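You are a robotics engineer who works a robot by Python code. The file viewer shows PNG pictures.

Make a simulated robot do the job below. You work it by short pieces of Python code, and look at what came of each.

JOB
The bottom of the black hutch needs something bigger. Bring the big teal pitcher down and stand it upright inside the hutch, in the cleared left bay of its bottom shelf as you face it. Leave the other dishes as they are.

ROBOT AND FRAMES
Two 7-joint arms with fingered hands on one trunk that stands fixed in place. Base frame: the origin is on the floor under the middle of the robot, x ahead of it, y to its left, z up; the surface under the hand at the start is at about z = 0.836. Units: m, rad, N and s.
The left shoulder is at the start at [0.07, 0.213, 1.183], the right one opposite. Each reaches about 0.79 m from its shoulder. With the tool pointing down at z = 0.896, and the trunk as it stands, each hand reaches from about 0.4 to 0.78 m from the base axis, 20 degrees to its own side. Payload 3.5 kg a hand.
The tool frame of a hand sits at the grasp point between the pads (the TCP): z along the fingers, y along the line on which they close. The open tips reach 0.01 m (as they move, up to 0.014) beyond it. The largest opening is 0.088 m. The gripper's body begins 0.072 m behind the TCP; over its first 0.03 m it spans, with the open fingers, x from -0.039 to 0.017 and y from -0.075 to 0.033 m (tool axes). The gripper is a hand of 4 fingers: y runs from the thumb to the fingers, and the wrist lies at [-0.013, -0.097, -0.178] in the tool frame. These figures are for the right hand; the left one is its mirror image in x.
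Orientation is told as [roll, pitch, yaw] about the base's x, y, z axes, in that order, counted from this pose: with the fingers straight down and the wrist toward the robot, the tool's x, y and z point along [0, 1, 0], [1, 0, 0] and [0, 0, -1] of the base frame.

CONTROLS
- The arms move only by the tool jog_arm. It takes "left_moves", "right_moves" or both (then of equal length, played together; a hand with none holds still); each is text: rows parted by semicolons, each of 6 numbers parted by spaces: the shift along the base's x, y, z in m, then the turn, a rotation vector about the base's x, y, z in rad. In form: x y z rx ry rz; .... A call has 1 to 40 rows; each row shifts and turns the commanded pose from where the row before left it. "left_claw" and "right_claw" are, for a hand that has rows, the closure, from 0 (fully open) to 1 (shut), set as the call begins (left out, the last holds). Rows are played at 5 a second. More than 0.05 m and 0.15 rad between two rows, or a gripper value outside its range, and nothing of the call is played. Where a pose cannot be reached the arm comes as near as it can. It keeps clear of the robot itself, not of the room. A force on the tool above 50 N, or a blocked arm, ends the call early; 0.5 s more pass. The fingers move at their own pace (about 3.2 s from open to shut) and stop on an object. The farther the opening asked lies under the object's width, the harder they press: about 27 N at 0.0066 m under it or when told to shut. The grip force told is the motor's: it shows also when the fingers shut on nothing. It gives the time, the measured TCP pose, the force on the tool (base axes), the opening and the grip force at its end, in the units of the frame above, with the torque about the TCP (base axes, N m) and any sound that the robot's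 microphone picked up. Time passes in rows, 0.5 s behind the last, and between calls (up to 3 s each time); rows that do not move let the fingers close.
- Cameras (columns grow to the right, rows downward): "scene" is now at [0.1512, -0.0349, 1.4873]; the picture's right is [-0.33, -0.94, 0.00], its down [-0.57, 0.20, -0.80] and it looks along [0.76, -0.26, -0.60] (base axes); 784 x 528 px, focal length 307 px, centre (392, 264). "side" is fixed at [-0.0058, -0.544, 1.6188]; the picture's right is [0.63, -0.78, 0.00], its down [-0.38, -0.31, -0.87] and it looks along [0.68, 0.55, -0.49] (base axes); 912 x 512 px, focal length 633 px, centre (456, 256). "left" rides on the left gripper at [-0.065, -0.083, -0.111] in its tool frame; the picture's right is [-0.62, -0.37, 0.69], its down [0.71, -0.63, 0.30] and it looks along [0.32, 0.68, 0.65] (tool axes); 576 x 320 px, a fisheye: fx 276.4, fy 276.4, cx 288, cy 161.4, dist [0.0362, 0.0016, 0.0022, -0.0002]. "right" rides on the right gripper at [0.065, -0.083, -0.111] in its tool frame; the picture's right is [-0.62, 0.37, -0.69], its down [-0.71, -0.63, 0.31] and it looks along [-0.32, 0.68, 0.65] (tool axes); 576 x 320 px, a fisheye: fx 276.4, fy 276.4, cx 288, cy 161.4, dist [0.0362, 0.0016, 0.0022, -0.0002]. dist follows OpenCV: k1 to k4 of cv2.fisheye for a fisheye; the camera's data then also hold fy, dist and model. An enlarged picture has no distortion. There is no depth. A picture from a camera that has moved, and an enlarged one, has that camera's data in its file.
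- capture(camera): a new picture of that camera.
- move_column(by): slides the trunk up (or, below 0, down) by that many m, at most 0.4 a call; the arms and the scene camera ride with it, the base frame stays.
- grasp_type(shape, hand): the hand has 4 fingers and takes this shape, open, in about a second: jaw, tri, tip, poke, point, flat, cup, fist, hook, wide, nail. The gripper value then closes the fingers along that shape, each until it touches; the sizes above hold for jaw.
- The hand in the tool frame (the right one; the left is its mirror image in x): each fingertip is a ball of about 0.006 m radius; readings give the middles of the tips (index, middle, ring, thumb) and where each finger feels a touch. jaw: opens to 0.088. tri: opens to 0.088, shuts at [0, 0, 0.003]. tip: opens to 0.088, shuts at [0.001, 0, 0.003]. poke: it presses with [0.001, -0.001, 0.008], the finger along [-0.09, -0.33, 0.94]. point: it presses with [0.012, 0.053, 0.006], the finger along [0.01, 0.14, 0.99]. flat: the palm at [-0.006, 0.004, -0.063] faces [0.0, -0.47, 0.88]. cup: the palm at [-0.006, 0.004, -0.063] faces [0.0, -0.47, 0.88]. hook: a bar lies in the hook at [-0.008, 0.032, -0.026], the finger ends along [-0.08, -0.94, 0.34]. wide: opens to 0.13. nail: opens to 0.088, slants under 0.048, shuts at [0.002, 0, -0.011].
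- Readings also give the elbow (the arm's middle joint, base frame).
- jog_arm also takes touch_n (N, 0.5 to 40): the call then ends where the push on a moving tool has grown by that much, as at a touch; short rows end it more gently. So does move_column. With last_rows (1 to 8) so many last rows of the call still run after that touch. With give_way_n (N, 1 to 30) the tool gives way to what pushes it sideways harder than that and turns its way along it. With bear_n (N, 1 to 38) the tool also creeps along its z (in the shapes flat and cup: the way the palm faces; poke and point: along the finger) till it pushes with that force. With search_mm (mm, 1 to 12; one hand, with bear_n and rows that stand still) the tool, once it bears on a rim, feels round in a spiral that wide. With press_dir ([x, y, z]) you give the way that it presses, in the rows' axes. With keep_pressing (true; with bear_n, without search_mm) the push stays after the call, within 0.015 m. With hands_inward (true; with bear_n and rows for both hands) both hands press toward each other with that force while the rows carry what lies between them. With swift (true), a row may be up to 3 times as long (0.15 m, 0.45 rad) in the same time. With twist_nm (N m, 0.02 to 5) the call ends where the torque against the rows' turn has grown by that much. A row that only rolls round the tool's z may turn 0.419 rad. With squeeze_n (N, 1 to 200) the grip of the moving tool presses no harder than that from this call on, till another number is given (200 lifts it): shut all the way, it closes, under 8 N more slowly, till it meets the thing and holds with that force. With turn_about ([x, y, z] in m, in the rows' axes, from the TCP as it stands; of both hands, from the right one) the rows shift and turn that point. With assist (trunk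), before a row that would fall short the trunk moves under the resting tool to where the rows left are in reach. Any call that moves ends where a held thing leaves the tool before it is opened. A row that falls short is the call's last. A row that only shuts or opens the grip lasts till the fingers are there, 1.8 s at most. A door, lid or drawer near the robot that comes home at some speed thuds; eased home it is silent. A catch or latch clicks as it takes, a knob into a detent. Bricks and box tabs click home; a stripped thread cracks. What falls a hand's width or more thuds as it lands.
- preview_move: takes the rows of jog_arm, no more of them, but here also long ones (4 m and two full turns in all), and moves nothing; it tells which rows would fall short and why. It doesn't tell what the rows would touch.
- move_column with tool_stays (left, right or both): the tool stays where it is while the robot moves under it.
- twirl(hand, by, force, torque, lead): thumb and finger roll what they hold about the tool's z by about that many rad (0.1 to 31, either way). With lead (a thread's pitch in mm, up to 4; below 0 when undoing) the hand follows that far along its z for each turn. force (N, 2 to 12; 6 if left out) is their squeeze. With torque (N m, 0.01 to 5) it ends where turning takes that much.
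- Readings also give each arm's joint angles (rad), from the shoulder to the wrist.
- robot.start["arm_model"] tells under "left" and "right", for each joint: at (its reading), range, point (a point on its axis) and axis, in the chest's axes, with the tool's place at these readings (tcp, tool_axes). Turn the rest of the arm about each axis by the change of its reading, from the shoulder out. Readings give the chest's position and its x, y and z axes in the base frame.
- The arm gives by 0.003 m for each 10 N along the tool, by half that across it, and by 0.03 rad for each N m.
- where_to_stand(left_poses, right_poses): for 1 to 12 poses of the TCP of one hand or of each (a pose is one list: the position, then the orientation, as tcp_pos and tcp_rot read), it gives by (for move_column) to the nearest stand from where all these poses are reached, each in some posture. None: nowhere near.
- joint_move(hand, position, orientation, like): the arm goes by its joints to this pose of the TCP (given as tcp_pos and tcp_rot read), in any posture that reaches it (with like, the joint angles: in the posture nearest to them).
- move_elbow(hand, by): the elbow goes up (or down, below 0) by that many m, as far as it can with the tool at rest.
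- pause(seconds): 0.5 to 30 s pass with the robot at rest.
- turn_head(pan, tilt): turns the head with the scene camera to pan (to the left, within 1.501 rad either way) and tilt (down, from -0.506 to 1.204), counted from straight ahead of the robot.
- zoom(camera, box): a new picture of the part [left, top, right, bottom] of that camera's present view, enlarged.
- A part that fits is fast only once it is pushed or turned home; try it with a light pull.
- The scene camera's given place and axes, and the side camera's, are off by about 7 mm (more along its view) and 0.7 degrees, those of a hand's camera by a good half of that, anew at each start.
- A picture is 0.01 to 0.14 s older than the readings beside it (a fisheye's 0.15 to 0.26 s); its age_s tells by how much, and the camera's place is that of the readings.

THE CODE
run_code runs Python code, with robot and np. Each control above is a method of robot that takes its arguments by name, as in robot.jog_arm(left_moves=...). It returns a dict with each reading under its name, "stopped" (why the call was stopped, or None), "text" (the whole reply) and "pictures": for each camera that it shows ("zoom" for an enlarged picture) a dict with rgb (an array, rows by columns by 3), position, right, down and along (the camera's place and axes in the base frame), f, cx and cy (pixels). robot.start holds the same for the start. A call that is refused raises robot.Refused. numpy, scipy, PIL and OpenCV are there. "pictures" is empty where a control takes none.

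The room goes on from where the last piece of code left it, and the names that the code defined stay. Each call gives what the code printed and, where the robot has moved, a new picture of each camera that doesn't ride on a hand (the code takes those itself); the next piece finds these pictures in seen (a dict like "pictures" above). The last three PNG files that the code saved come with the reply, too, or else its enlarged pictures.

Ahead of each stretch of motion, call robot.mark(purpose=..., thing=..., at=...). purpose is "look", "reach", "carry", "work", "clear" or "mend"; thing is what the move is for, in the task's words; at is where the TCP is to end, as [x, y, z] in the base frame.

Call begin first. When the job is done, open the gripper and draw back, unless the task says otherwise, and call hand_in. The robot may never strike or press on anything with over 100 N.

Request:
begin()

```text
The code runs in /workdir/runs/start0.
t: 0.0
left_tcp_pos: [0.5489, 0.121, 1.4274]
left_tcp_rot: [0.001, 0.002, 0.0]
left_force: [0.1, 0.2, -0.5]
left_ft_torque: [-0.02, -0.03, 0.01]
left_finger_gap: 0.0875
left_grasp_force: 0.0
left_shape: jaw
left_fingertips: [[-0.0048, 0.0491, 0.0019], [0.009, 0.0504, 0.0029], [0.0232, 0.0503, 0.0], [0.0005, -0.0503, 0.001]]
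left_joint angles: [2.758, -0.11, 0.037, 0.686, -0.164, -1.419, 0.276]
left_elbow: [0.206, 0.1786, 1.4428]
right_tcp_pos: [0.469, -0.3112, 1.3865]
right_tcp_rot: [-0.001, 0.002, 0.002]
right_force: [0.2, -0.3, -0.1]
right_ft_torque: [0.02, 0.02, 0.0]
right_finger_gap: 0.0877
right_grasp_force: 0.1
right_shape: jaw
right_fingertips: [[0.0054, 0.0486, 0.0024], [-0.0089, 0.0496, 0.0032], [-0.0223, 0.0501, -0.0001], [0.0, -0.0507, 0.0011]]
right_joint angles: [2.965, 0.007, -0.71, 1.119, -1.162, -1.026, 0.569]
right_elbow: [0.1459, -0.2367, 1.472]
trunk travel left (down, up): [-0.746, 0.094]
chest position: [0.0038, -0.0016, 1.1833]
chest axes: [[1.0, 0.0, -0.0026], [0.0, 1.0, 0.0006], [0.0026, -0.0006, 1.0]]
head pan, tilt: [-0.335, 0.641]
at 0 s; pictures: scene, side
```

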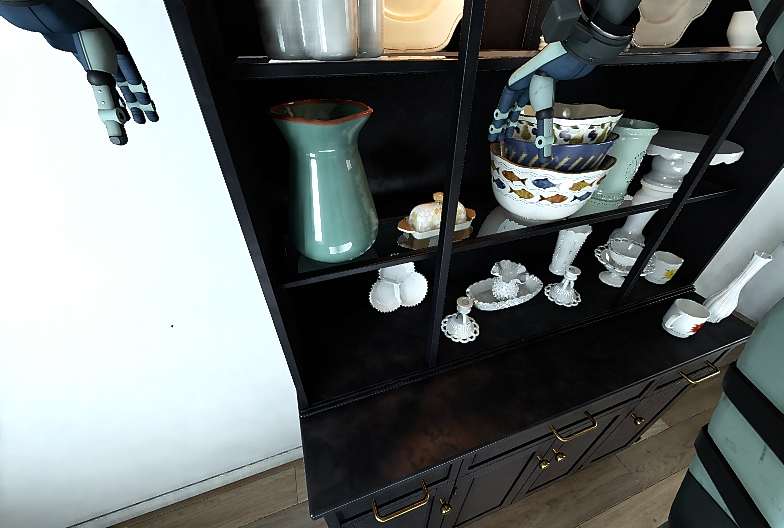

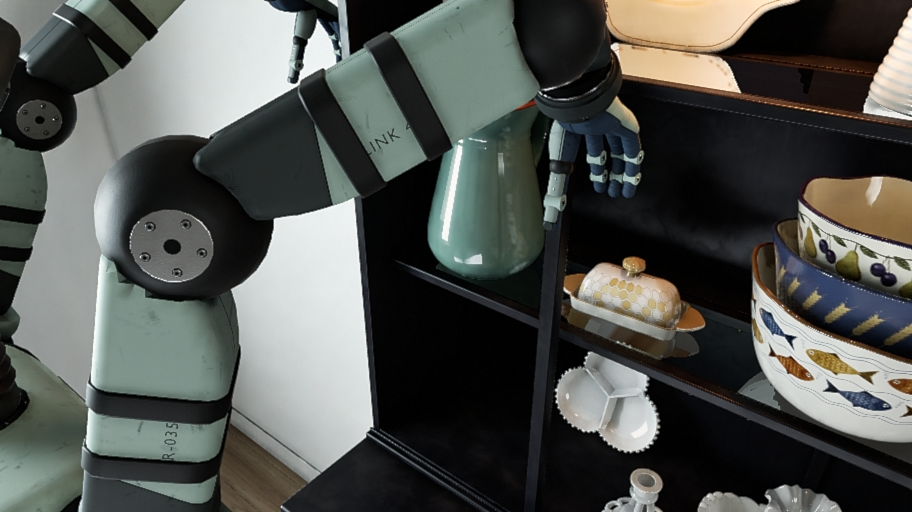

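```python
from PIL import Image
import json
print(robot.start.keys())
print(robot.start['arm_model'])
P0=robot.start['pictures']
for k,v in P0.items():
    print(k,{a:b for a,b in v.items() if a!='rgb'})
def save(p,name,gam=1.0,scale=1):
    im=p['rgb'] if isinstance(p,dict) else p
    im=np.asarray(im)
    if gam!=1: im=(255*(im/255.)**gam).astype(np.uint8)
    I=Image.fromarray(im)
    if scale!=1: I=I.resize((int(I.width*scale),int(I.height*scale)),Image.LANCZOS)
    I.save(name)
z1=robot.zoom(camera='scene',box=[230,60,470,300])
z2=robot.zoom(camera='side',box=[380,60,640,320])
z3=robot.zoom(camera='scene',box=[240,220,520,500])
for z in (z1,z2,z3): print({a:b for a,b in z['pictures']['zoom'].items() if a!='rgb'}, z['pictures']['zoom']['rgb'].shape)
save(z1['pictures']['zoom'],'a.png',0.6);save(z2['pictures']['zoom'],'b.png',0.6);save(z3['pictures']['zoom'],'c.png',0.5)
```

```text
dict_keys(['stopped', 'text', 't', 'left_tcp_pos', 'left_tcp_rot', 'left_force', 'left_ft_torque', 'left_finger_gap', 'left_grasp_force', 'left_shape', 'left_fingertips', 'left_joint angles', 'left_elbow', 'right_tcp_pos', 'right_tcp_rot', 'right_force', 'right_ft_torque', 'right_finger_gap', 'right_grasp_force', 'right_shape', 'right_fingertips', 'right_joint angles', 'right_elbow', 'trunk travel left (down, up)', 'chest position', 'chest axes', 'head pan, tilt', 'pictures', 'arm_model'])
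{'left': {'at': [2.75675, -0.11065, 0.03683, 0.68591, -0.16458, -1.41913, 0.27646], 'range': [[-1.15192, 2.96706], [-0.40143, 2.56563], [-2.56563, 2.56563], [0.03491, 2.51327], [-1.46608, 1.46608], [-2.00713, 2.00713], [-3.00197, 3.00197]], 'point': [[0.0669, 0.1462, 0.0002], [0.0669, 0.2137, 0.0002], [0.0997, 0.2039, 0.0818], [0.2031, 0.1802, 0.2615], [0.3826, 0.155, 0.3921], [0.444, 0.1355, 0.425], [0.4772, 0.1354, 0.3811]], 'axis': [[0.0, -1.0, 0.0006], [-0.9279, 0.0002, 0.3729], [-0.3706, 0.1099, -0.9223], [0.0754, 0.9933, 0.088], [-0.4816, -0.041, 0.8754], [-0.2174, -0.9621, -0.1647], [-0.6044, 0.0002, 0.7967]], 'slides': [False, False, False, False, False, False, False], 'tcp': [0.5415, 0.1228, 0.2475], 'tool_axes': [[0.0, 1.0, -0.0003], [1.0, 0.0, 0.0033], [0.0033, -0.0003, -1.0]]}, 'right': {'at': [2.96601, 0.00663, -0.71052, 1.11945, -1.16187, -1.02678, 0.5688], 'range': [[-1.15192, 2.96706], [-0.40143, 2.56563], [-2.56563, 2.56563], [0.03491, 2.51327], [-1.46608, 1.46608], [-2.00713, 2.00713], [-3.00197, 3.00197]], 'point': [[0.0669, -0.1446, 0.0004], [0.0669, -0.2121, 0.0005], [0.0821, -0.2127, 0.0877], [0.1393, -0.2327, 0.2873], [0.2997, -0.3553, 0.3831], [0.3638, -0.322, 0.3848], [0.3971, -0.322, 0.341]], 'axis': [[0.0, -1.0, 0.0006], [0.9851, -0.0001, -0.172], [0.172, -0.0059, 0.9851], [0.6434, 0.7579, -0.1078], [0.1706, -0.2792, -0.9449], [0.4289, -0.8424, 0.3263], [0.6051, -0.0004, -0.7962]], 'slides': [False, False, False, False, False, False, False], 'tcp': [0.4614, -0.3095, 0.2074], 'tool_axes': [[0.0, 1.0, -0.0005], [1.0, 0.0, 0.0041], [0.0041, -0.0005, -1.0]]}}
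scene {'position': array([ 0.1512, -0.0349,  1.4873]), 'right': array([-3.290e-01, -9.443e-01,  2.000e-04]), 'down': array([-0.5661,  0.197 , -0.8004]), 'along': array([ 0.7558, -0.2635, -0.5994]), 'f': 307.3, 'cx': 392.0, 'cy': 264.0, 'age_s': 0.082}
right {'position': array([ 0.3866, -0.2463,  1.4991]), 'right': array([ 0.37  , -0.6198,  0.6921]), 'down': array([-0.6308, -0.7145, -0.3027]), 'along': array([ 0.6821, -0.3246, -0.6553]), 'f': 276.4, 'cx': 288.0, 'cy': 161.4, 'fy': 276.4, 'dist': array([ 0.0362,  0.0016,  0.0022, -0.0002]), 'model': 'fisheye', 'age_s': 0.196}
left {'position': array([0.4663, 0.0557, 1.5391]), 'right': array([-0.3691, -0.6194, -0.6929]), 'down': array([-0.6299,  0.7149, -0.3035]), 'along': array([ 0.6834,  0.3244, -0.654 ]), 'f': 276.4, 'cx': 288.0, 'cy': 161.4, 'fy': 276.4, 'dist': array([ 0.0362,  0.0016,  0.0022, -0.0002]), 'model': 'fisheye', 'age_s': 0.236}
side {'position': array([-0.0058, -0.544 ,  1.6188]), 'right': array([ 0.6268, -0.7792,  0.    ]), 'down': array([-0.3816, -0.307 , -0.8719]), 'along': array([ 0.6794,  0.5464, -0.4898]), 'f': 632.9, 'cx': 456.0, 'cy': 256.0, 'age_s': 0.083}
{'position': array([ 0.1512, -0.0349,  1.4873]), 'right': array([-3.290e-01, -9.443e-01,  2.000e-04]), 'down': array([-0.5661,  0.197 , -0.8004]), 'along': array([ 0.7558, -0.2635, -0.5994]), 'f': 676.0, 'cx': 484.4, 'cy': 448.8, 'age_s': 0.082} (528, 784, 3)
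{'position': array([-0.0058, -0.544 ,  1.6188]), 'right': array([ 0.6268, -0.7792,  0.    ]), 'down': array([-0.3816, -0.307 , -0.8719]), 'along': array([ 0.6794,  0.5464, -0.4898]), 'f': 1246.3, 'cx': 349.7, 'cy': 386.0, 'age_s': 0.083} (512, 912, 3)
{'position': array([ 0.1512, -0.0349,  1.4873]), 'right': array([-3.290e-01, -9.443e-01,  2.000e-04]), 'down': array([-0.5661,  0.197 , -0.8004]), 'along': array([ 0.7558, -0.2635, -0.5994]), 'f': 579.4, 'cx': 414.6, 'cy': 83.0, 'age_s': 0.082} (528, 784, 3)
at 0 s; pictures: a.png, b.png, c.png
```

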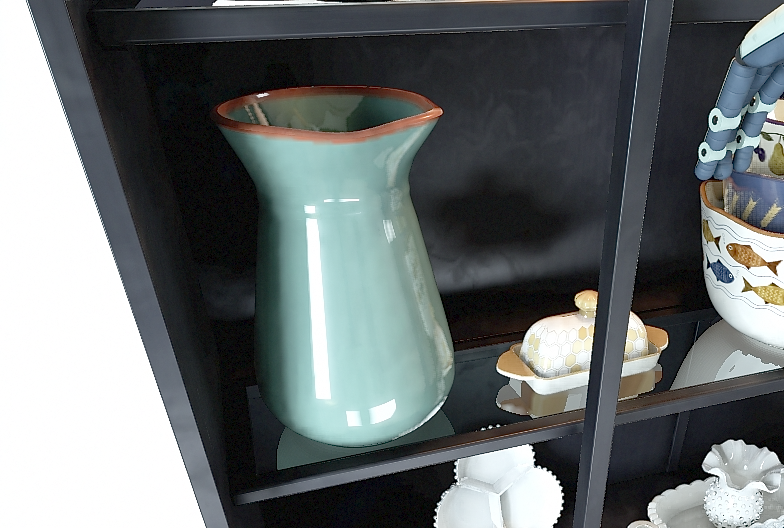

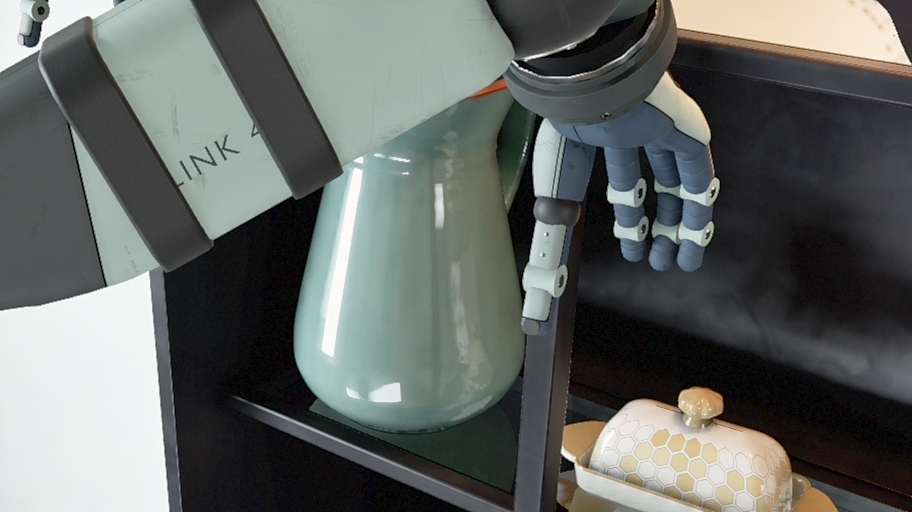

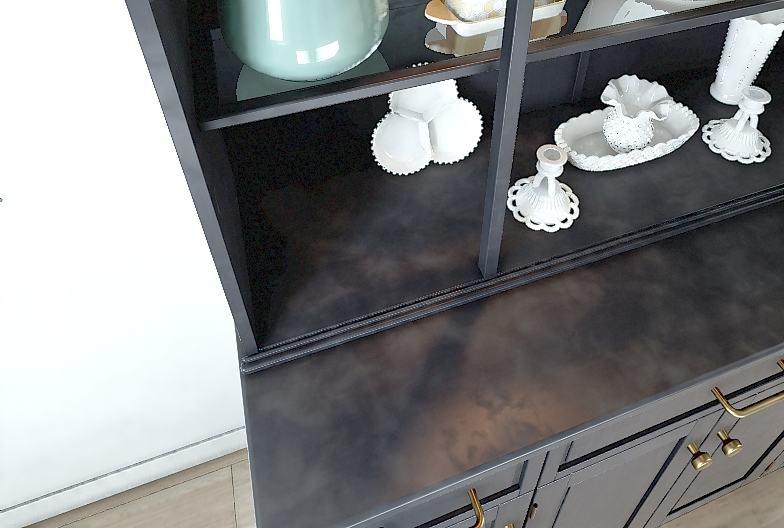

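```python
cl=robot.capture(camera='left')['pictures']['left']; cr=robot.capture(camera='right')['pictures']['right']
save(cl,'a.png',0.6,2);save(cr,'b.png',0.6,2)
Z1,Z2,Z3=[z['pictures']['zoom'] for z in (z1,z2,z3)]
save(P0['side'],'c.png',0.5,1.5)
```

```text
at 0 s; pictures: a.png, b.png, c.png
```

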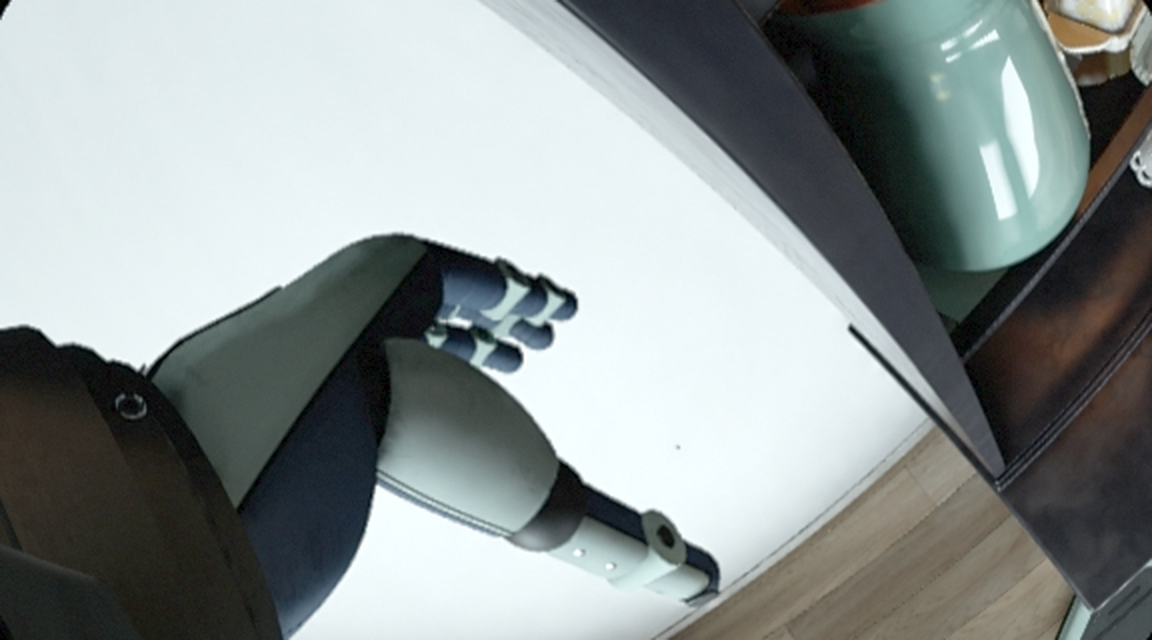

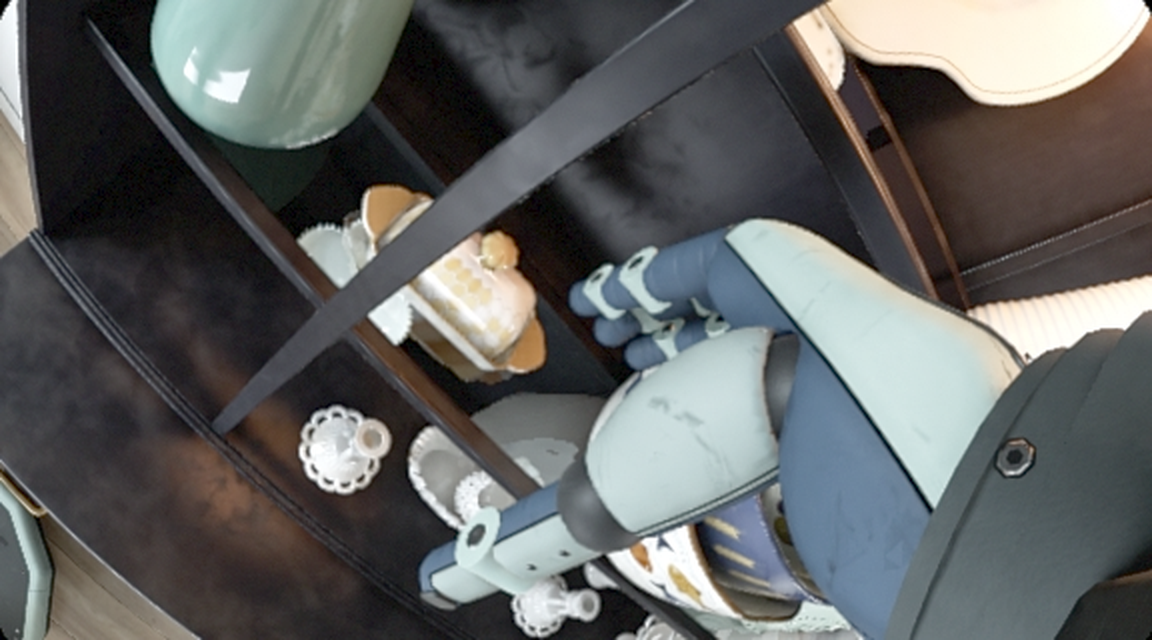

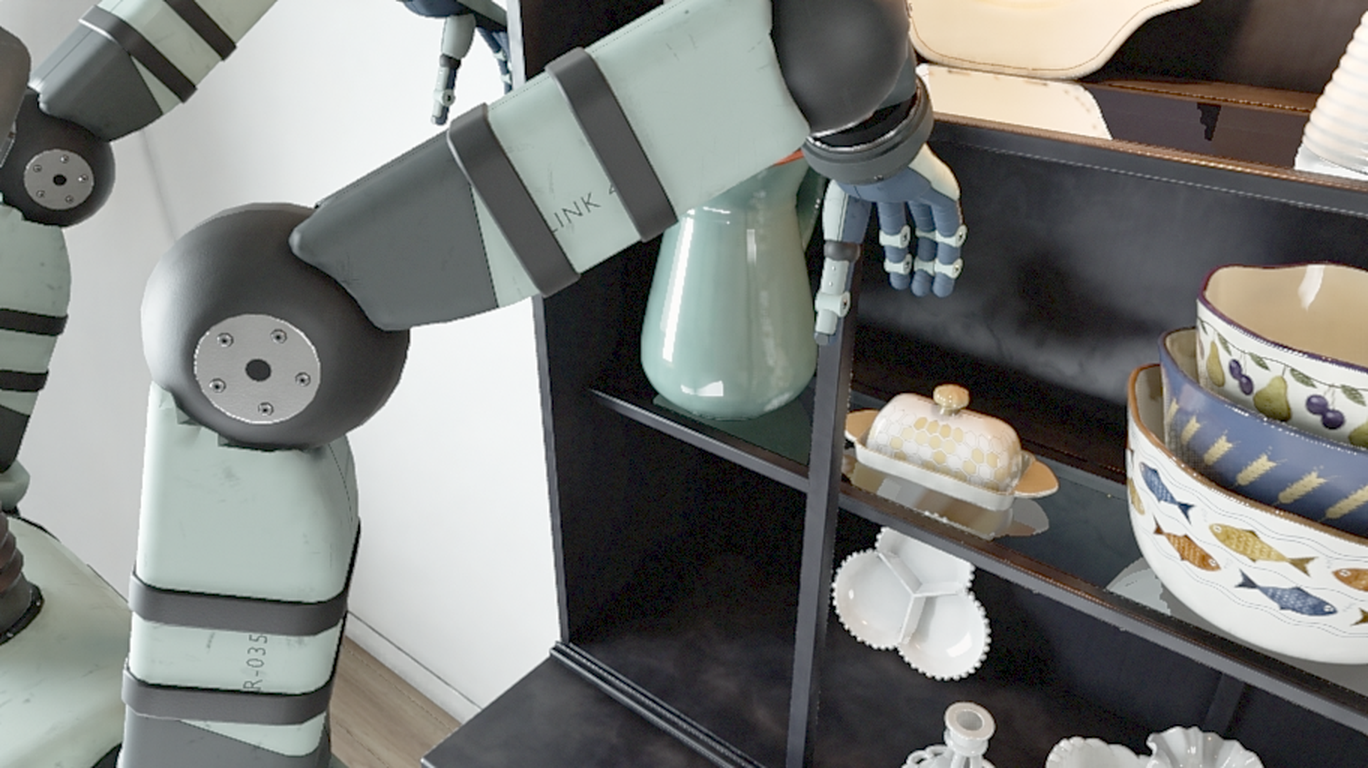

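```python
import cv2
from scipy.spatial.transform import Rotation as Rot
from scipy.optimize import least_squares
def ray(p,u,v):
    if p.get('model')=='fisheye':
        K=np.array([[p['f'],0,p['cx']],[0,p['fy'],p['cy']],[0,0,1.]])
        xy=cv2.fisheye.undistortPoints(np.array([[[u,v]]],float),K,np.array(p['dist'],float))[0,0]
    else: xy=((u-p['cx'])/p['f'],(v-p['cy'])/p['f'])
    d=p['along']+xy[0]*p['right']+xy[1]*p['down']
    return np.array(p['position']),d/np.linalg.norm(d)
def proj(p,X):
    X=np.atleast_2d(X)-p['position']
    c=np.stack([X@p['right'],X@p['down'],X@p['along']],1)
    if p.get('model')=='fisheye':
        r=np.hypot(c[:,0],c[:,1]); th=np.arctan2(r,c[:,2]); k=p['dist']
        td=th*(1+k[0]*th**2+k[1]*th**4+k[2]*th**6+k[3]*th**8)
        return np.stack([p['cx']+p['f']*td*c[:,0]/r,p['cy']+p['fy']*td*c[:,1]/r],1)
    return np.stack([p['cx']+p['f']*c[:,0]/c[:,2],p['cy']+p['f']*c[:,1]/c[:,2]],1)
def tri(*obs):
    A=np.zeros((3,3));b=np.zeros(3);R=[]
    for p,u,v in obs:
        o,d=ray(p,u,v);M=np.eye(3)-np.outer(d,d);A+=M;b+=M@o;R.append((o,M))
    X=np.linalg.solve(A,b)
    return X.round(4),[round(float(np.linalg.norm(M@(X-o))),4) for o,M in R]
def onplane(p,u,v,ax,val):
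    o,d=ray(p,u,v);return (o+d*(val-o[ax])/d[ax]).round(4)
S=P0['scene'];D=P0['side']
print('rail left end',tri((Z1,236,499),(Z2,232,401),(cr,86/2,24/2)))
print('corner',tri((Z3,243,368),(D,553/1.5,651/1.5),(cr,32/2,236/2),(cl,999/2,487/2)))
print('knob',tri((Z1,587,300),(Z2,701,402),(cr,499/2,249/2)))
print('post bottom',tri((Z3,488,277),(cr,220/2,430/2)))
for uv in [(243,372),(257,527),(488,280),(780,205),(780,347),(400,510)]:
    print(uv,onplane(Z3,*uv,2,0.836))
print(onplane(S,311,517,2,0.836),onplane(S,750,333,2,.836))
z4=robot.zoom(camera='scene',box=[255,85,395,180])['pictures']['zoom']
z5=robot.zoom(camera='scene',box=[255,180,415,290])['pictures']['zoom']
z6=robot.zoom(camera='side',box=[440,85,600,190])['pictures']['zoom']
save(z4,'a.png',0.6,1.5);save(z5,'b.png',0.6,1.5);save(z6,'c.png',0.6,1.5)
```

```text
rail left end (array([0.5566, 0.0158, 1.1677]), [0.0031, 0.0046, 0.0057])
corner (array([0.51  , 0.047 , 0.8532]), [0.0123, 0.009, 0.0011, 0.0066])
knob (array([ 0.6434, -0.2988,  1.2385]), [0.0029, 0.0017, 0.0038])
post bottom (array([ 0.5191, -0.2576,  0.8787]), [0.0002, 0.0002])
(243, 372) [0.5235 0.0397 0.836 ]
(257, 527) [0.3722 0.0426 0.836 ]
(488, 280) [ 0.541  -0.2712  0.836 ]
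(780, 205) [ 0.5152 -0.7284  0.836 ]
(780, 347) [ 0.3474 -0.5546  0.836 ]
(400, 510) [ 0.3412 -0.0867  0.836 ]
[0.346  0.0415 0.836 ] [ 0.3564 -1.1381  0.836 ]
at 0 s; pictures: a.png, b.png, c.png
```

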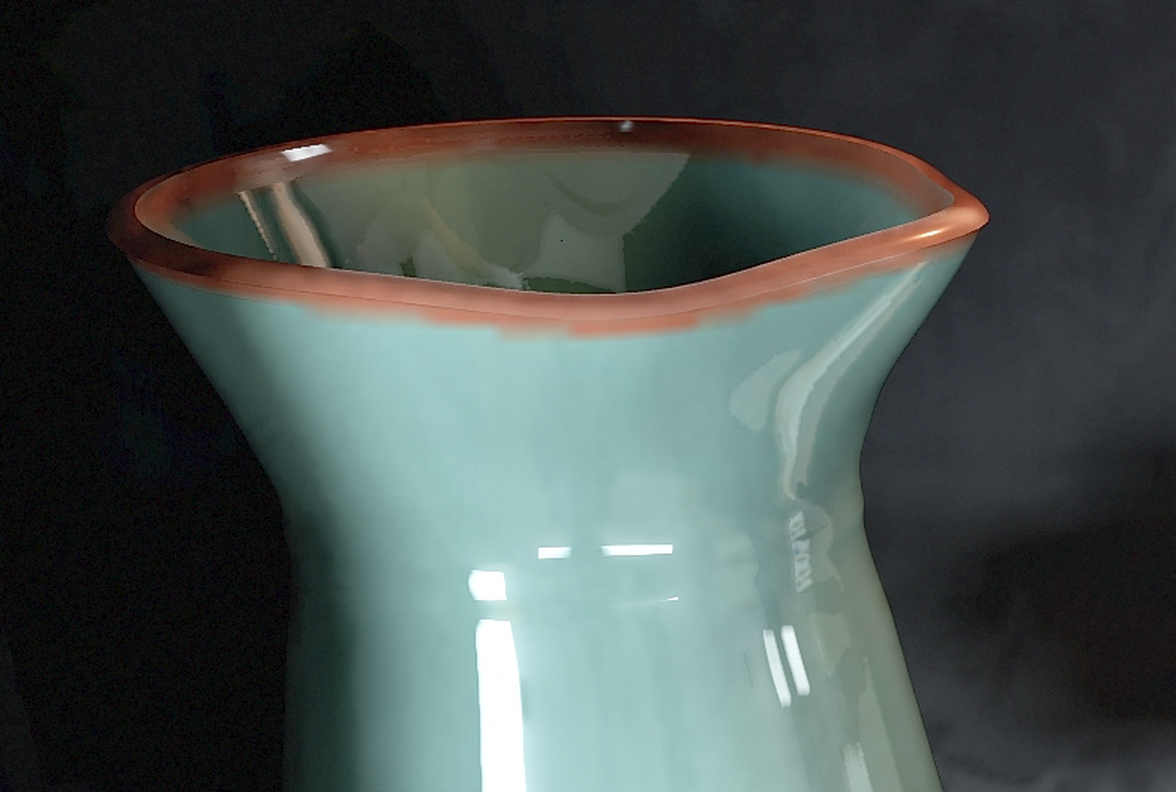

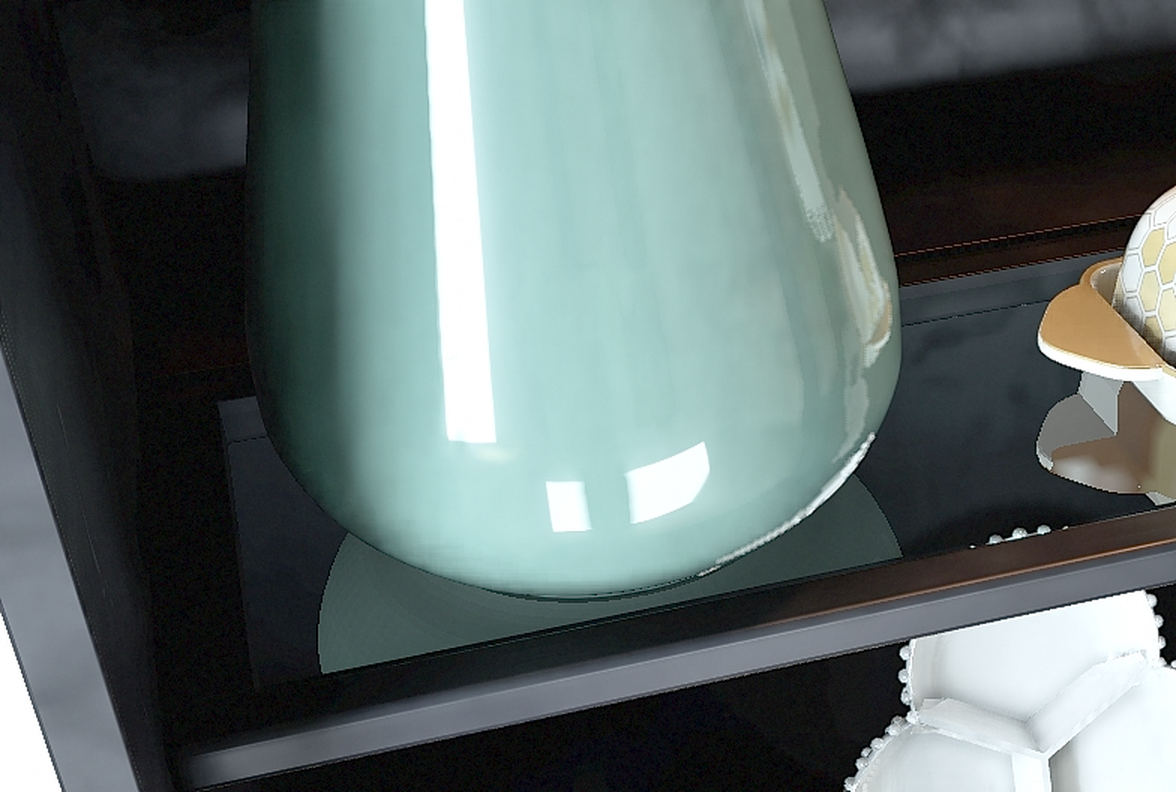

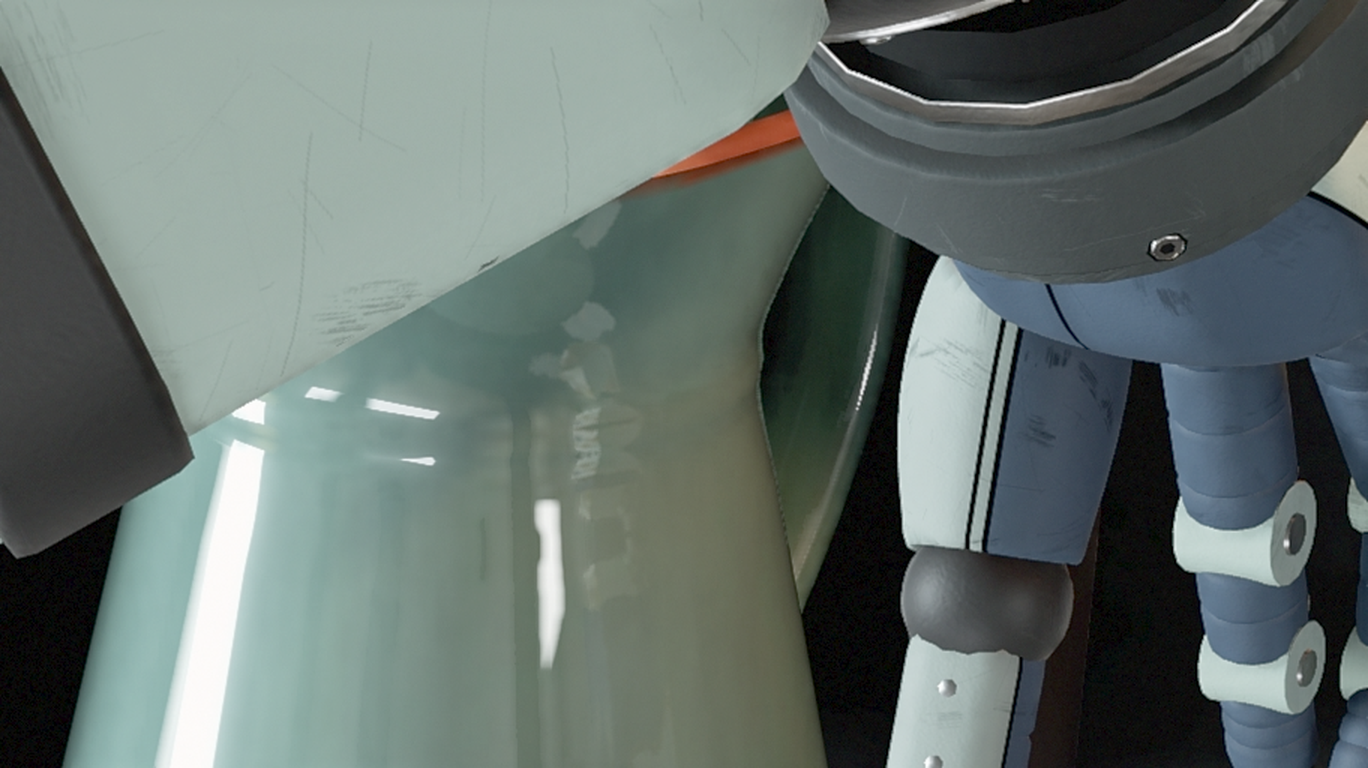

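```python
from scipy.interpolate import PchipInterpolator
obs=[]
for u,v in [(140,275),(200,365),(260,455),(283,505),(290,580),(288,680),(283,780),(960,268),(900,357),(868,425),(860,480),(865,535),(890,615),(920,715),(942,790)]: obs.append((z4,u/1.5,v/1.5))
for u,v in [(252,50),(247,200),(247,320),(260,410),(300,490),(350,535),(450,583),(570,598),(700,575),(800,520),(870,445),(900,360),(890,250),(860,120),(826,0)]: obs.append((z5,u/1.5,v/1.5))
for u,v in [(327,190),(311,250),(296,320),(295,360),(310,392),(345,420),(400,431),(450,427),(495,402),(520,370),(524,340)]: obs.append((Z2,u,v))
for u,v in [(120,510),(95,630),(66,760),(826,190),(790,260),(762,330),(760,400),(778,500),(802,610),(825,760)]: obs.append((z6,u/1.5,v/1.5))
rays=[ray(*o) for o in obs]
zk=np.array([1.175,1.185,1.2,1.225,1.26,1.30,1.34,1.355,1.37,1.39,1.42])
ts=np.linspace(0.3,1.1,1600)
def res(x):
    f=PchipInterpolator(zk,x[2:]);out=[]
    for o,d in rays:
        X=o+ts[:,None]*d
        rr=np.hypot(X[:,0]-x[0],X[:,1]-x[1]); zc=np.clip(X[:,2],zk[0],zk[-1])
        e=rr-f(zc)+3*np.abs(X[:,2]-zc)
        out.append(e.min())
    return np.r_[out,0.02*np.diff(x[2:],2)]
x0=np.r_[0.63,-0.08,[.05,.062,.072,.076,.07,.06,.052,.05,.053,.062,.075]]
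s=least_squares(res,x0,diff_step=1e-3)
print(s.x[:2],list(zip(zk,s.x[2:].round(4))));print(np.round(s.fun*1000,1))
# rim
for uv in [(108,228),(989,215),(590,305),(590,118)]:
    o,d=ray(z4,uv[0]/1.5,uv[1]/1.5); print(uv,[onplane(z4,uv[0]/1.5,uv[1]/1.5,0,x) for x in (0.56,0.63,0.70)])
# upper rail & frame on plane x
for nm,uv in dict(upper_rail_bot_L=(100,46),upper_rail_top_L=(95,12),upper_rail_bot_R=(625,24),rail_top_L=(236,493),rail_bot_L=(238,504),rail_top_R=(582,421),rail_bot_R=(582,433)).items():
    print(nm,onplane(Z1,*uv,0,0.5566))
for nm,uv in dict(postL=(627,30),postL2=(643,30),postR=(669,30),postLb=(575,520),postRb=(603,520),sideO=(30,10),sideI=(62,10),sideOb=(203,520),sideIb=(222,520)).items():
    print(nm,onplane(Z1,*uv,0,0.519))
```

```text
[ 0.61997809 -0.09345406] [(np.float64(1.175), np.float64(0.0433)), (np.float64(1.185), np.float64(0.0579)), (np.float64(1.2), np.float64(0.0715)), (np.float64(1.225), np.float64(0.0781)), (np.float64(1.26), np.float64(0.071)), (np.float64(1.3), np.float64(0.0633)), (np.float64(1.34), np.float64(0.0539)), (np.float64(1.355), np.float64(0.0497)), (np.float64(1.37), np.float64(0.0515)), (np.float64(1.39), np.float64(0.0612)), (np.float64(1.42), np.float64(0.0746))]
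[-1.1 -0.6  0.1 -0.7 -0.4 -1.8 -1.6  4.4  0.8 -0.5 -1.1 -1.5 -2.4 -2.4
 -2.2 -1.8 -0.8 -1.9 -1.6 -0.2 -1.4 -1.3 -2.4 -2.6 -2.8 -1.8 -1.7 -2.4
 -0.6 -1.4 -0.1  1.6  1.5  3.2  3.8  5.2 -0.   1.8  0.5  2.7  1.   2.5
  1.9  2.2 -2.2 -1.4  0.7  2.8  2.4  2.9  2.7 -0.  -0.1 -0.3 -0.  -0.
  0.1  0.1  0.2  0.1]
(108, 228) [array([ 0.56  , -0.0272,  1.4158]), array([ 0.63  , -0.0258,  1.4035]), array([ 0.7   , -0.0245,  1.3913])]
(989, 215) [array([ 0.56  , -0.1522,  1.4099]), array([ 0.63  , -0.1723,  1.3967]), array([ 0.7   , -0.1924,  1.3834])]
(590, 305) [array([ 0.56  , -0.091 ,  1.4016]), array([ 0.63  , -0.1006,  1.3869]), array([ 0.7   , -0.1103,  1.3722])]
(590, 118) [array([ 0.56  , -0.0942,  1.4258]), array([ 0.63  , -0.1043,  1.4153]), array([ 0.7   , -0.1145,  1.4048])]
upper_rail_bot_L [0.5566 0.0145 1.4485]
upper_rail_top_L [0.5566 0.0125 1.4618]
upper_rail_bot_R [ 0.5566 -0.2618  1.4498]
rail_top_L [0.5566 0.0116 1.1726]
rail_bot_L [0.5566 0.0124 1.1624]
rail_top_R [ 0.5566 -0.261   1.1734]
rail_bot_R [ 0.5566 -0.2621  1.161 ]
postL [ 0.519  -0.2423  1.4506]
postL2 [ 0.519  -0.2518  1.4503]
postR [ 0.519  -0.2677  1.4499]
postLb [ 0.519  -0.2432  1.1017]
postRb [ 0.519  -0.2702  1.0935]
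sideO [0.519  0.0317 1.4654]
sideI [0.519  0.0201 1.4652]
sideOb [0.519  0.0315 1.1854]
sideIb [0.519  0.0204 1.182 ]
at 0 s; pictures: none, as the robot has not moved
```

```python
from PIL import ImageDraw
R0=np.array([[0,1,0],[1,0,0],[0,0,-1.]]).T
def Rtool(rot): return Rot.from_euler('xyz',rot).as_matrix()@R0
def rot_of(R): return Rot.from_matrix(R@R0.T).as_euler('xyz')
def tips(r,h): return np.array(r[h+'_tcp_pos'])+np.array(r[h+'_fingertips'])@Rtool(r[h+'_tcp_rot']).T
st=robot.start
def over(p,pts,name=None,gam=0.6,scale=1.0,lines=()):
    im=(255*(np.asarray(p['rgb'])/255.)**gam).astype(np.uint8)
    I=Image.fromarray(im);I=I.resize((int(I.width*scale),int(I.height*scale)),Image.LANCZOS);d=ImageDraw.Draw(I)
    if len(pts):
        for u,v in proj(p,np.array(pts))*scale: d.ellipse([u-2,v-2,u+2,v+2],fill='red')
    for L in lines:
        d.line([tuple(x) for x in proj(p,np.array(L))*scale],fill='yellow',width=1)
    if name: I.save(name)
    return I
za=robot.zoom(camera='scene',box=[20,0,230,160])['pictures']['zoom']
zb=robot.zoom(camera='scene',box=[450,20,660,175])['pictures']['zoom']
zc=robot.zoom(camera='side',box=[500,80,700,240])['pictures']['zoom']
zd=robot.zoom(camera='side',box=[240,0,400,100])['pictures']['zoom']
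TL,TR=tips(st,'left'),tips(st,'right')
def stack(Is,name,horiz=True):
    W=sum(i.width for i in Is) if horiz else max(i.width for i in Is);H=max(i.height for i in Is) if horiz else sum(i.height for i in Is)
    O=Image.new('RGB',(W,H));o=0
    for i in Is:
        O.paste(i,(o,0) if horiz else (0,o));o+=i.width if horiz else i.height
    O.save(name)
stack([over(za,TL),over(zb,TR)],'a.png');over(zc,TR,'b.png');over(zd,TL,'c.png')
```

```text
at 0 s; pictures: a.png, b.png, c.png
```

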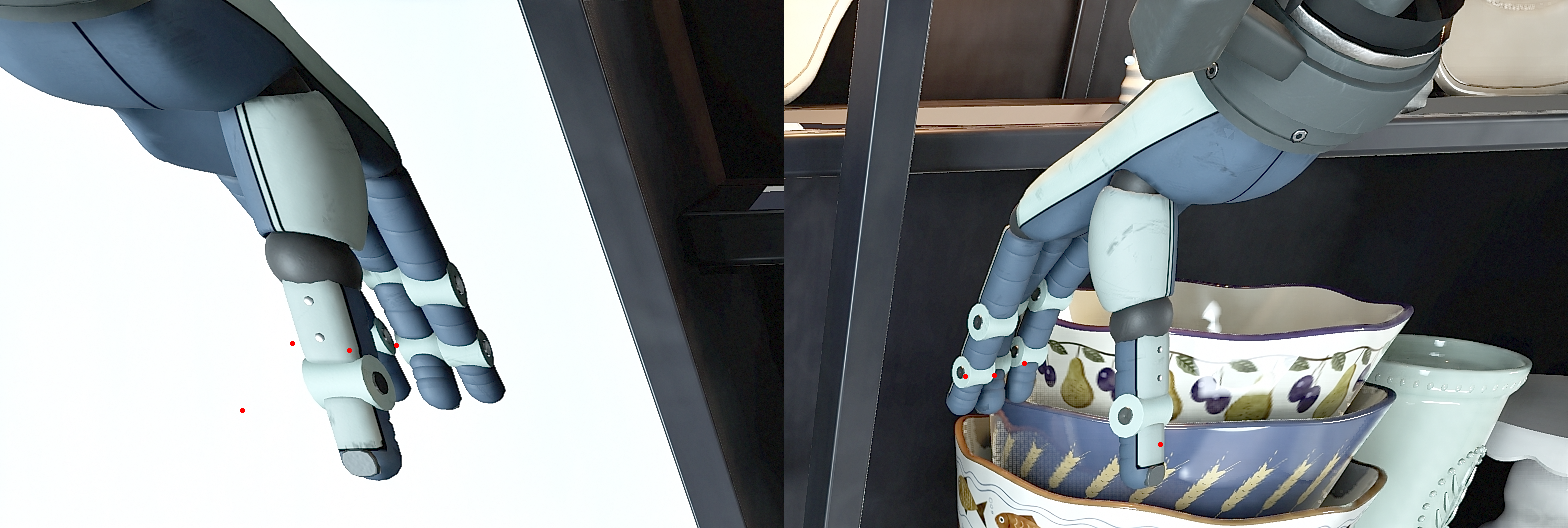

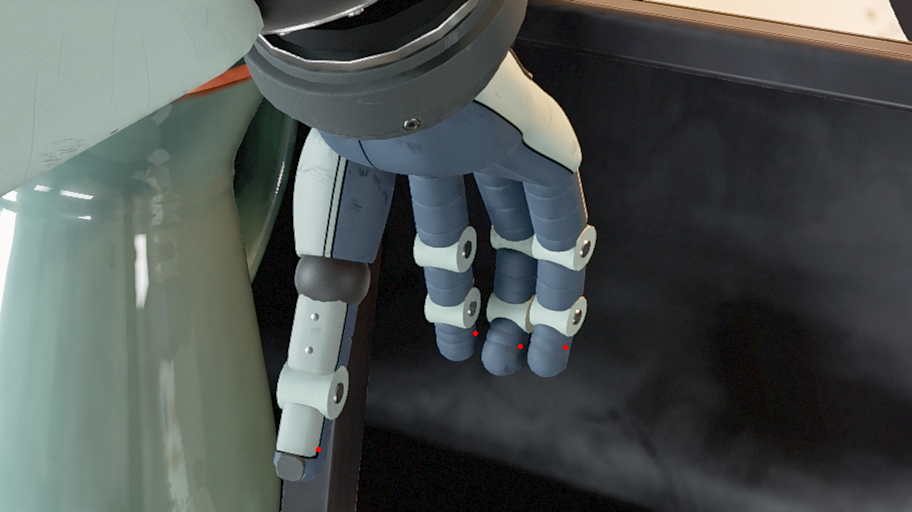

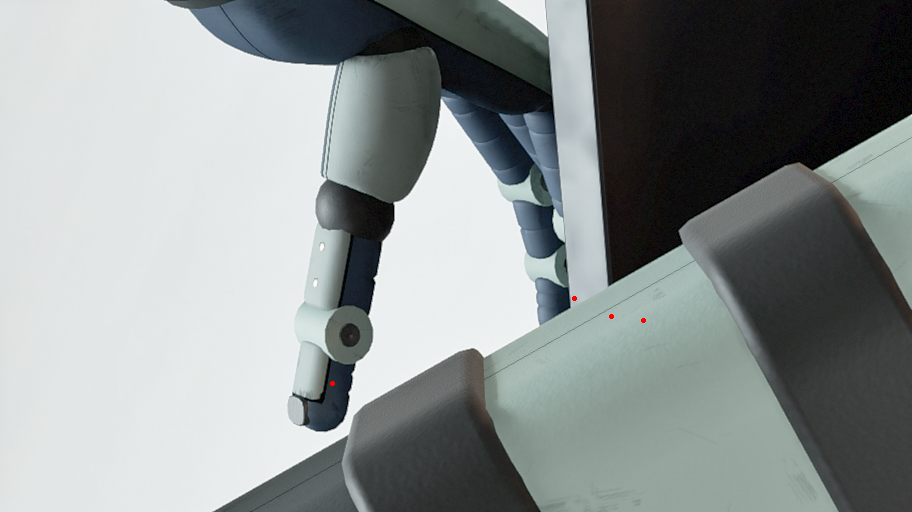

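```python
def corr(p,c):
    # c: 3 shift in camera axes, 3 rotvec in camera axes
    q=dict(p);B=np.stack([p['right'],p['down'],p['along']],1)
    q['position']=p['position']+B@c[:3];B2=B@Rot.from_rotvec(c[3:]).as_matrix()
    q['right'],q['down'],q['along']=B2.T;return q
known=[('scene',za,TL[0],483,385),('scene',za,TL[1],439,390),('scene',za,TL[2],392,383),('scene',za,TL[3],373,455),
('scene',zb,TR[0],178,401),('scene',zb,TR[1],205,400),('scene',zb,TR[2],237,389),('scene',zb,TR[3],356,471),
('side',zc,TR[0],456,343),('side',zc,TR[1],502,356),('side',zc,TR[2],547,358),('side',zc,TR[3],299,459),('side',zd,TL[3],325,409),
('right',cr,TR[0],586/2,299/2),('right',cr,TR[1],610/2,330/2),('right',cr,TR[2],641/2,354/2),('right',cr,TR[3],446/2,576/2),
('left',cl,TL[0],561/2,304/2),('left',cl,TL[1],538/2,334/2),('left',cl,TL[2],507/2,357/2),('left',cl,TL[3],694/2,574/2)]
shared=[[('scene',Z1,236,499),('side',Z2,232,401),('right',cr,43,12)],
[('scene',Z3,243,368),('side',D,553/1.5,651/1.5),('right',cr,16,118),('left',cl,999/2,487/2)],
[('scene',Z1,587,300),('side',Z2,701,402),('right',cr,499/2,249/2)],
[('scene',Z3,488,277),('right',cr,110,215)],
[('scene',Z3,551,155),('side',D,969/1.5,719/1.5),('right',cr,373/2,437/2)]]
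vert=[('scene',Z1,(30,10),(203,520)),('scene',Z1,(669,30),(603,520))]
cams=['scene','side','right','left']
def ba(x):
    C={k:x[6*i:6*i+6] for i,k in enumerate(cams)};X=x[24:].reshape(-1,3);out=[]
    for k,p,P,u,v in known: out+=list((proj(corr(p,C[k]),P)[0]-[u,v])/p['f']/(0.003 if k in('scene','side') else 0.01))
    for Xi,ob in zip(X,shared):
        for k,p,u,v in ob: out+=list((proj(corr(p,C[k]),Xi)[0]-[u,v])/p['f']/0.004)
    for k in cams:
        m=1 if k in('scene','side') else 0.6
        out+=list(C[k]/np.array([.007,.007,.02,.012,.012,.012])/m)
    return np.array(out)
x0=np.r_[np.zeros(24),np.concatenate([tri(*[o[1:] for o in ob])[0] for ob in shared])]
sb=least_squares(ba,x0)
C={k:sb.x[6*i:6*i+6] for i,k in enumerate(cams)}
for k in cams: print(k,C[k].round(4))
print(sb.x[24:].reshape(-1,3).round(4));print(sb.fun.round(1))
rays=[ray(corr(o[0],C['scene' if o[0] is z4 or o[0] is z5 else 'side']),o[1],o[2]) for o in obs]
zk=np.array([1.175,1.185,1.2,1.225,1.26,1.30,1.34,1.355,1.37,1.39,1.42])+0.01
s=least_squares(res,np.r_[0.63,-0.08,[.05,.062,.072,.076,.07,.06,.052,.05,.053,.062,.075]],diff_step=1e-3)
print(s.x[:2],np.c_[zk,s.x[2:]].round(4));print(np.round(s.fun*1000,1))
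```

```text
scene [-0.0064 -0.0017 -0.0285 -0.0066 -0.0024 -0.0001]
side [ 0.0027 -0.0007 -0.0086  0.0028  0.0009  0.0024]
right [ 0.0034  0.0021 -0.0005  0.0006 -0.0038  0.0035]
left [-0.0017  0.0014 -0.0031  0.0013 -0.0031  0.0007]
[[ 0.5693  0.0317  1.1564]
 [ 0.512   0.0562  0.8406]
 [ 0.6501 -0.3007  1.2375]
 [ 0.525  -0.2583  0.8479]
 [ 0.6054 -0.3789  0.9565]]
[ 0.5 -0.3  1.  -0.2 -0.3  0.1 -1.   0.   0.1  0.3  0.2  0.  -1.1 -0.1
  0.3  0.   0.1  0.1 -0.1  0.2 -0.2 -0.1  0.3 -0.1  0.1 -0.1 -0.2  0.3
 -0.  -0.  -0.2 -0.2  0.6  0.2  0.   0.  -0.  -0.5  0.2  0.1 -0.2  0.4
  0.2  0.2 -0.8 -0.2  0.3 -0.1  0.3  0.1  0.3  0.  -0.5 -0.1 -0.3 -0.1
 -0.   0.  -0.  -0.   0.   0.   0.2  0.1 -0.  -0.1 -0.1 -0.2  0.1  0.1
 -0.1  0.  -0.9 -0.2 -1.4 -0.6 -0.2 -0.   0.4 -0.1 -0.4  0.2  0.1  0.2
  0.8  0.5 -0.   0.1 -0.5  0.5 -0.4  0.3 -0.3  0.2 -0.4  0.1]
[ 0.64009655 -0.08363939] [[1.185  0.0738]
 [1.195  0.0785]
 [1.21   0.0826]
 [1.235  0.0804]
 [1.27   0.0733]
 [1.31   0.0643]
 [1.35   0.0551]
 [1.365  0.0534]
 [1.38   0.0576]
 [1.4    0.0685]
 [1.43   0.0802]]
[-2.2 -1.4 -0.2  0.2  0.3  0.6  0.5  4.1  0.7 -0.5 -0.5 -1.3 -0.3 -0.7
 -0.7  0.1  0.4  0.7  0.5  1.2 -0.5 -0.5  0.8 -0.1 -3.1 -1.3 -1.  -0.8
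  0.1  0.2 -2.  -0.8 -0.   0.4  0.4  2.6  2.6  1.5 -3.5 -0.1 -0.1  0.7
 -0.2 -0.3 -1.3  0.6  0.9  0.4  1.1  1.3  0.7 -0.  -0.1 -0.1 -0.  -0.
  0.2  0.1  0.1  0. ]
at 0 s; pictures: none, as the robot has not moved
```

```python
zk=np.array([1.162,1.170,1.185,1.205,1.23,1.27,1.31,1.345,1.36,1.375,1.39,1.41])
s=least_squares(res,np.r_[0.64,-0.084,[.05,.063,.076,.082,.081,.073,.064,.055,.053,.056,.063,.075]],diff_step=1e-3)
print(s.x[:2],np.c_[zk,s.x[2:]].round(4));print(np.round(s.fun*1000,1))
cS=lambda p:corr(p,C['scene']);cD=lambda p:corr(p,C['side']);cR=lambda p:corr(p,C['right']);cL=lambda p:corr(p,C['left'])
for uv in [(108,228),(989,215),(590,305),(590,118)]:
    print(uv,[onplane(cS(z4),uv[0]/1.5,uv[1]/1.5,0,x) for x in (0.55,0.60,0.64,0.715)])
for nm,uv in dict(upper_rail_bot_L=(100,46),upper_rail_top_L=(95,12),upper_rail_bot_R=(625,24),rail_top_L=(236,493),rail_bot_L=(238,504),rail_top_R=(582,421),rail_bot_R=(582,433)).items():
    print(nm,onplane(cS(Z1),*uv,0,0.569))
for nm,uv in dict(postL=(627,30),postL2=(643,30),postR=(669,30),postLb=(575,520),postRb=(603,520),sideO=(30,10),sideI=(62,10),sideOb=(203,520),sideIb=(222,520)).items():
    print(nm,onplane(cS(Z1),*uv,0,0.525))
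print('tri dish centre',tri((cS(Z3),424,120),(cD(D),918/1.5,596/1.5)))
for uv in [(372,145),(400,174),(445,164),(483,125),(390,100)]: print(uv,onplane(cS(Z3),*uv,2,0.87))
print('counter',onplane(cS(S),311,517,2,0.836),onplane(cS(S),750,333,2,.836),onplane(cS(Z3),780,347,2,0.836),onplane(cS(Z3),400,510,2,0.836))
print('glass',[onplane(cS(z5),u/1.5,v/1.5,2,1.162) for u,v in [(222,400),(228,440),(255,688),(322,672),(900,558),(905,323),(905,285),(905,258)]])
th=np.linspace(0,2*np.pi,60)
ax=s.x[:2].copy();prof=PchipInterpolator(zk,s.x[2:])
rings=[np.c_[ax[0]+r*np.cos(th),ax[1]+r*np.sin(th),z+0*th] for z,r in zip(zk,s.x[2:])]
over(cS(Z1),[],'a.png',scale=1.5,lines=rings)
stack([over(cR(cr),[],scale=1.5,lines=rings),over(cL(cl),[],scale=1.5,lines=rings)],'b.png',False)
ze=robot.zoom(camera='side',box=[330,330,680,512])['pictures']['zoom'];save(ze,'c.png',0.45,1.5)
```

```text
[ 0.64052241 -0.08350953] [[1.162  0.    ]
 [1.17   0.0512]
 [1.185  0.0719]
 [1.205  0.0822]
 [1.23   0.081 ]
 [1.27   0.0733]
 [1.31   0.0643]
 [1.345  0.0561]
 [1.36   0.0533]
 [1.375  0.0555]
 [1.39   0.0632]
 [1.41   0.0731]]
[-2.4 -1.6  0.1 -0.3  0.5  0.3  0.3  4.5  0.4 -0.  -0.4 -0.7 -0.4 -0.5
 -0.6 -0.   0.2  0.4  0.9  0.3  0.7  0.5  0.2 -0.3 -1.2 -1.1 -0.7 -0.7
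  0.3  0.3 -2.  -0.8  0.   0.3  1.6  2.4 -0.9 -0.3 -1.6 -0.8  0.2  0.6
 -0.1 -0.2 -1.3  0.3  0.4  0.7  0.8  1.2  0.5 -0.6 -0.2 -0.2 -0.1 -0.
  0.   0.1  0.1  0.1  0. ]
(108, 228) [array([ 0.55  , -0.0127,  1.4303]), array([ 0.6   , -0.0116,  1.4212]), array([ 0.64  , -0.0107,  1.414 ]), array([ 0.715 , -0.0091,  1.4004])]
(989, 215) [array([ 0.55  , -0.1403,  1.4239]), array([ 0.6   , -0.1545,  1.4141]), array([ 0.64  , -0.1659,  1.4062]), array([ 0.715 , -0.1873,  1.3915])]
(590, 305) [array([ 0.55  , -0.0779,  1.4155]), array([ 0.6   , -0.0846,  1.4047]), array([ 0.64  , -0.09  ,  1.3961]), array([ 0.715 , -0.1001,  1.3799])]
(590, 118) [array([ 0.55  , -0.0811,  1.4403]), array([ 0.6   , -0.0883,  1.4325]), array([ 0.64  , -0.094 ,  1.4262]), array([ 0.715 , -0.1047,  1.4145])]
upper_rail_bot_L [0.569  0.0326 1.4616]
upper_rail_top_L [0.569  0.0303 1.476 ]
upper_rail_bot_R [ 0.569  -0.2646  1.4621]
rail_top_L [0.569  0.0307 1.1631]
rail_bot_L [0.569  0.0316 1.152 ]
rail_top_R [ 0.569  -0.2637  1.1634]
rail_bot_R [ 0.569 -0.265  1.15 ]
postL [ 0.525  -0.2418  1.4636]
postL2 [ 0.525  -0.252   1.4632]
postR [ 0.525  -0.2688  1.4627]
postLb [ 0.525  -0.2427  1.0893]
postRb [ 0.525  -0.2716  1.0804]
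sideO [0.525  0.0503 1.4804]
sideI [0.525  0.0379 1.48  ]
sideOb [0.525  0.0514 1.1801]
sideIb [0.525  0.0395 1.1764]
tri dish centre (array([ 0.7646, -0.2553,  0.921 ]), [0.0016, 0.0016])
(372, 145) [ 0.7923 -0.1775  0.87  ]
(400, 174) [ 0.7176 -0.2001  0.87  ]
(445, 164) [ 0.7149 -0.2717  0.87  ]
(483, 125) [ 0.7783 -0.3642  0.87  ]
(390, 100) [ 0.8919 -0.2382  0.87  ]
counter [0.3287 0.0595 0.836 ] [ 0.3404 -1.1446  0.836 ] [ 0.3307 -0.5509  0.836 ] [ 0.3239 -0.072   0.836 ]
glass [array([0.7291, 0.0129, 1.162 ]), array([0.7062, 0.0126, 1.162 ]), array([0.5886, 0.0136, 1.162 ]), array([ 0.5896, -0.0025,  1.162 ]), array([ 0.5885, -0.1515,  1.162 ]), array([ 0.7061, -0.1892,  1.162 ]), array([ 0.729 , -0.1963,  1.162 ]), array([ 0.7461, -0.2016,  1.162 ])]
at 0 s; pictures: a.png, b.png, c.png
```

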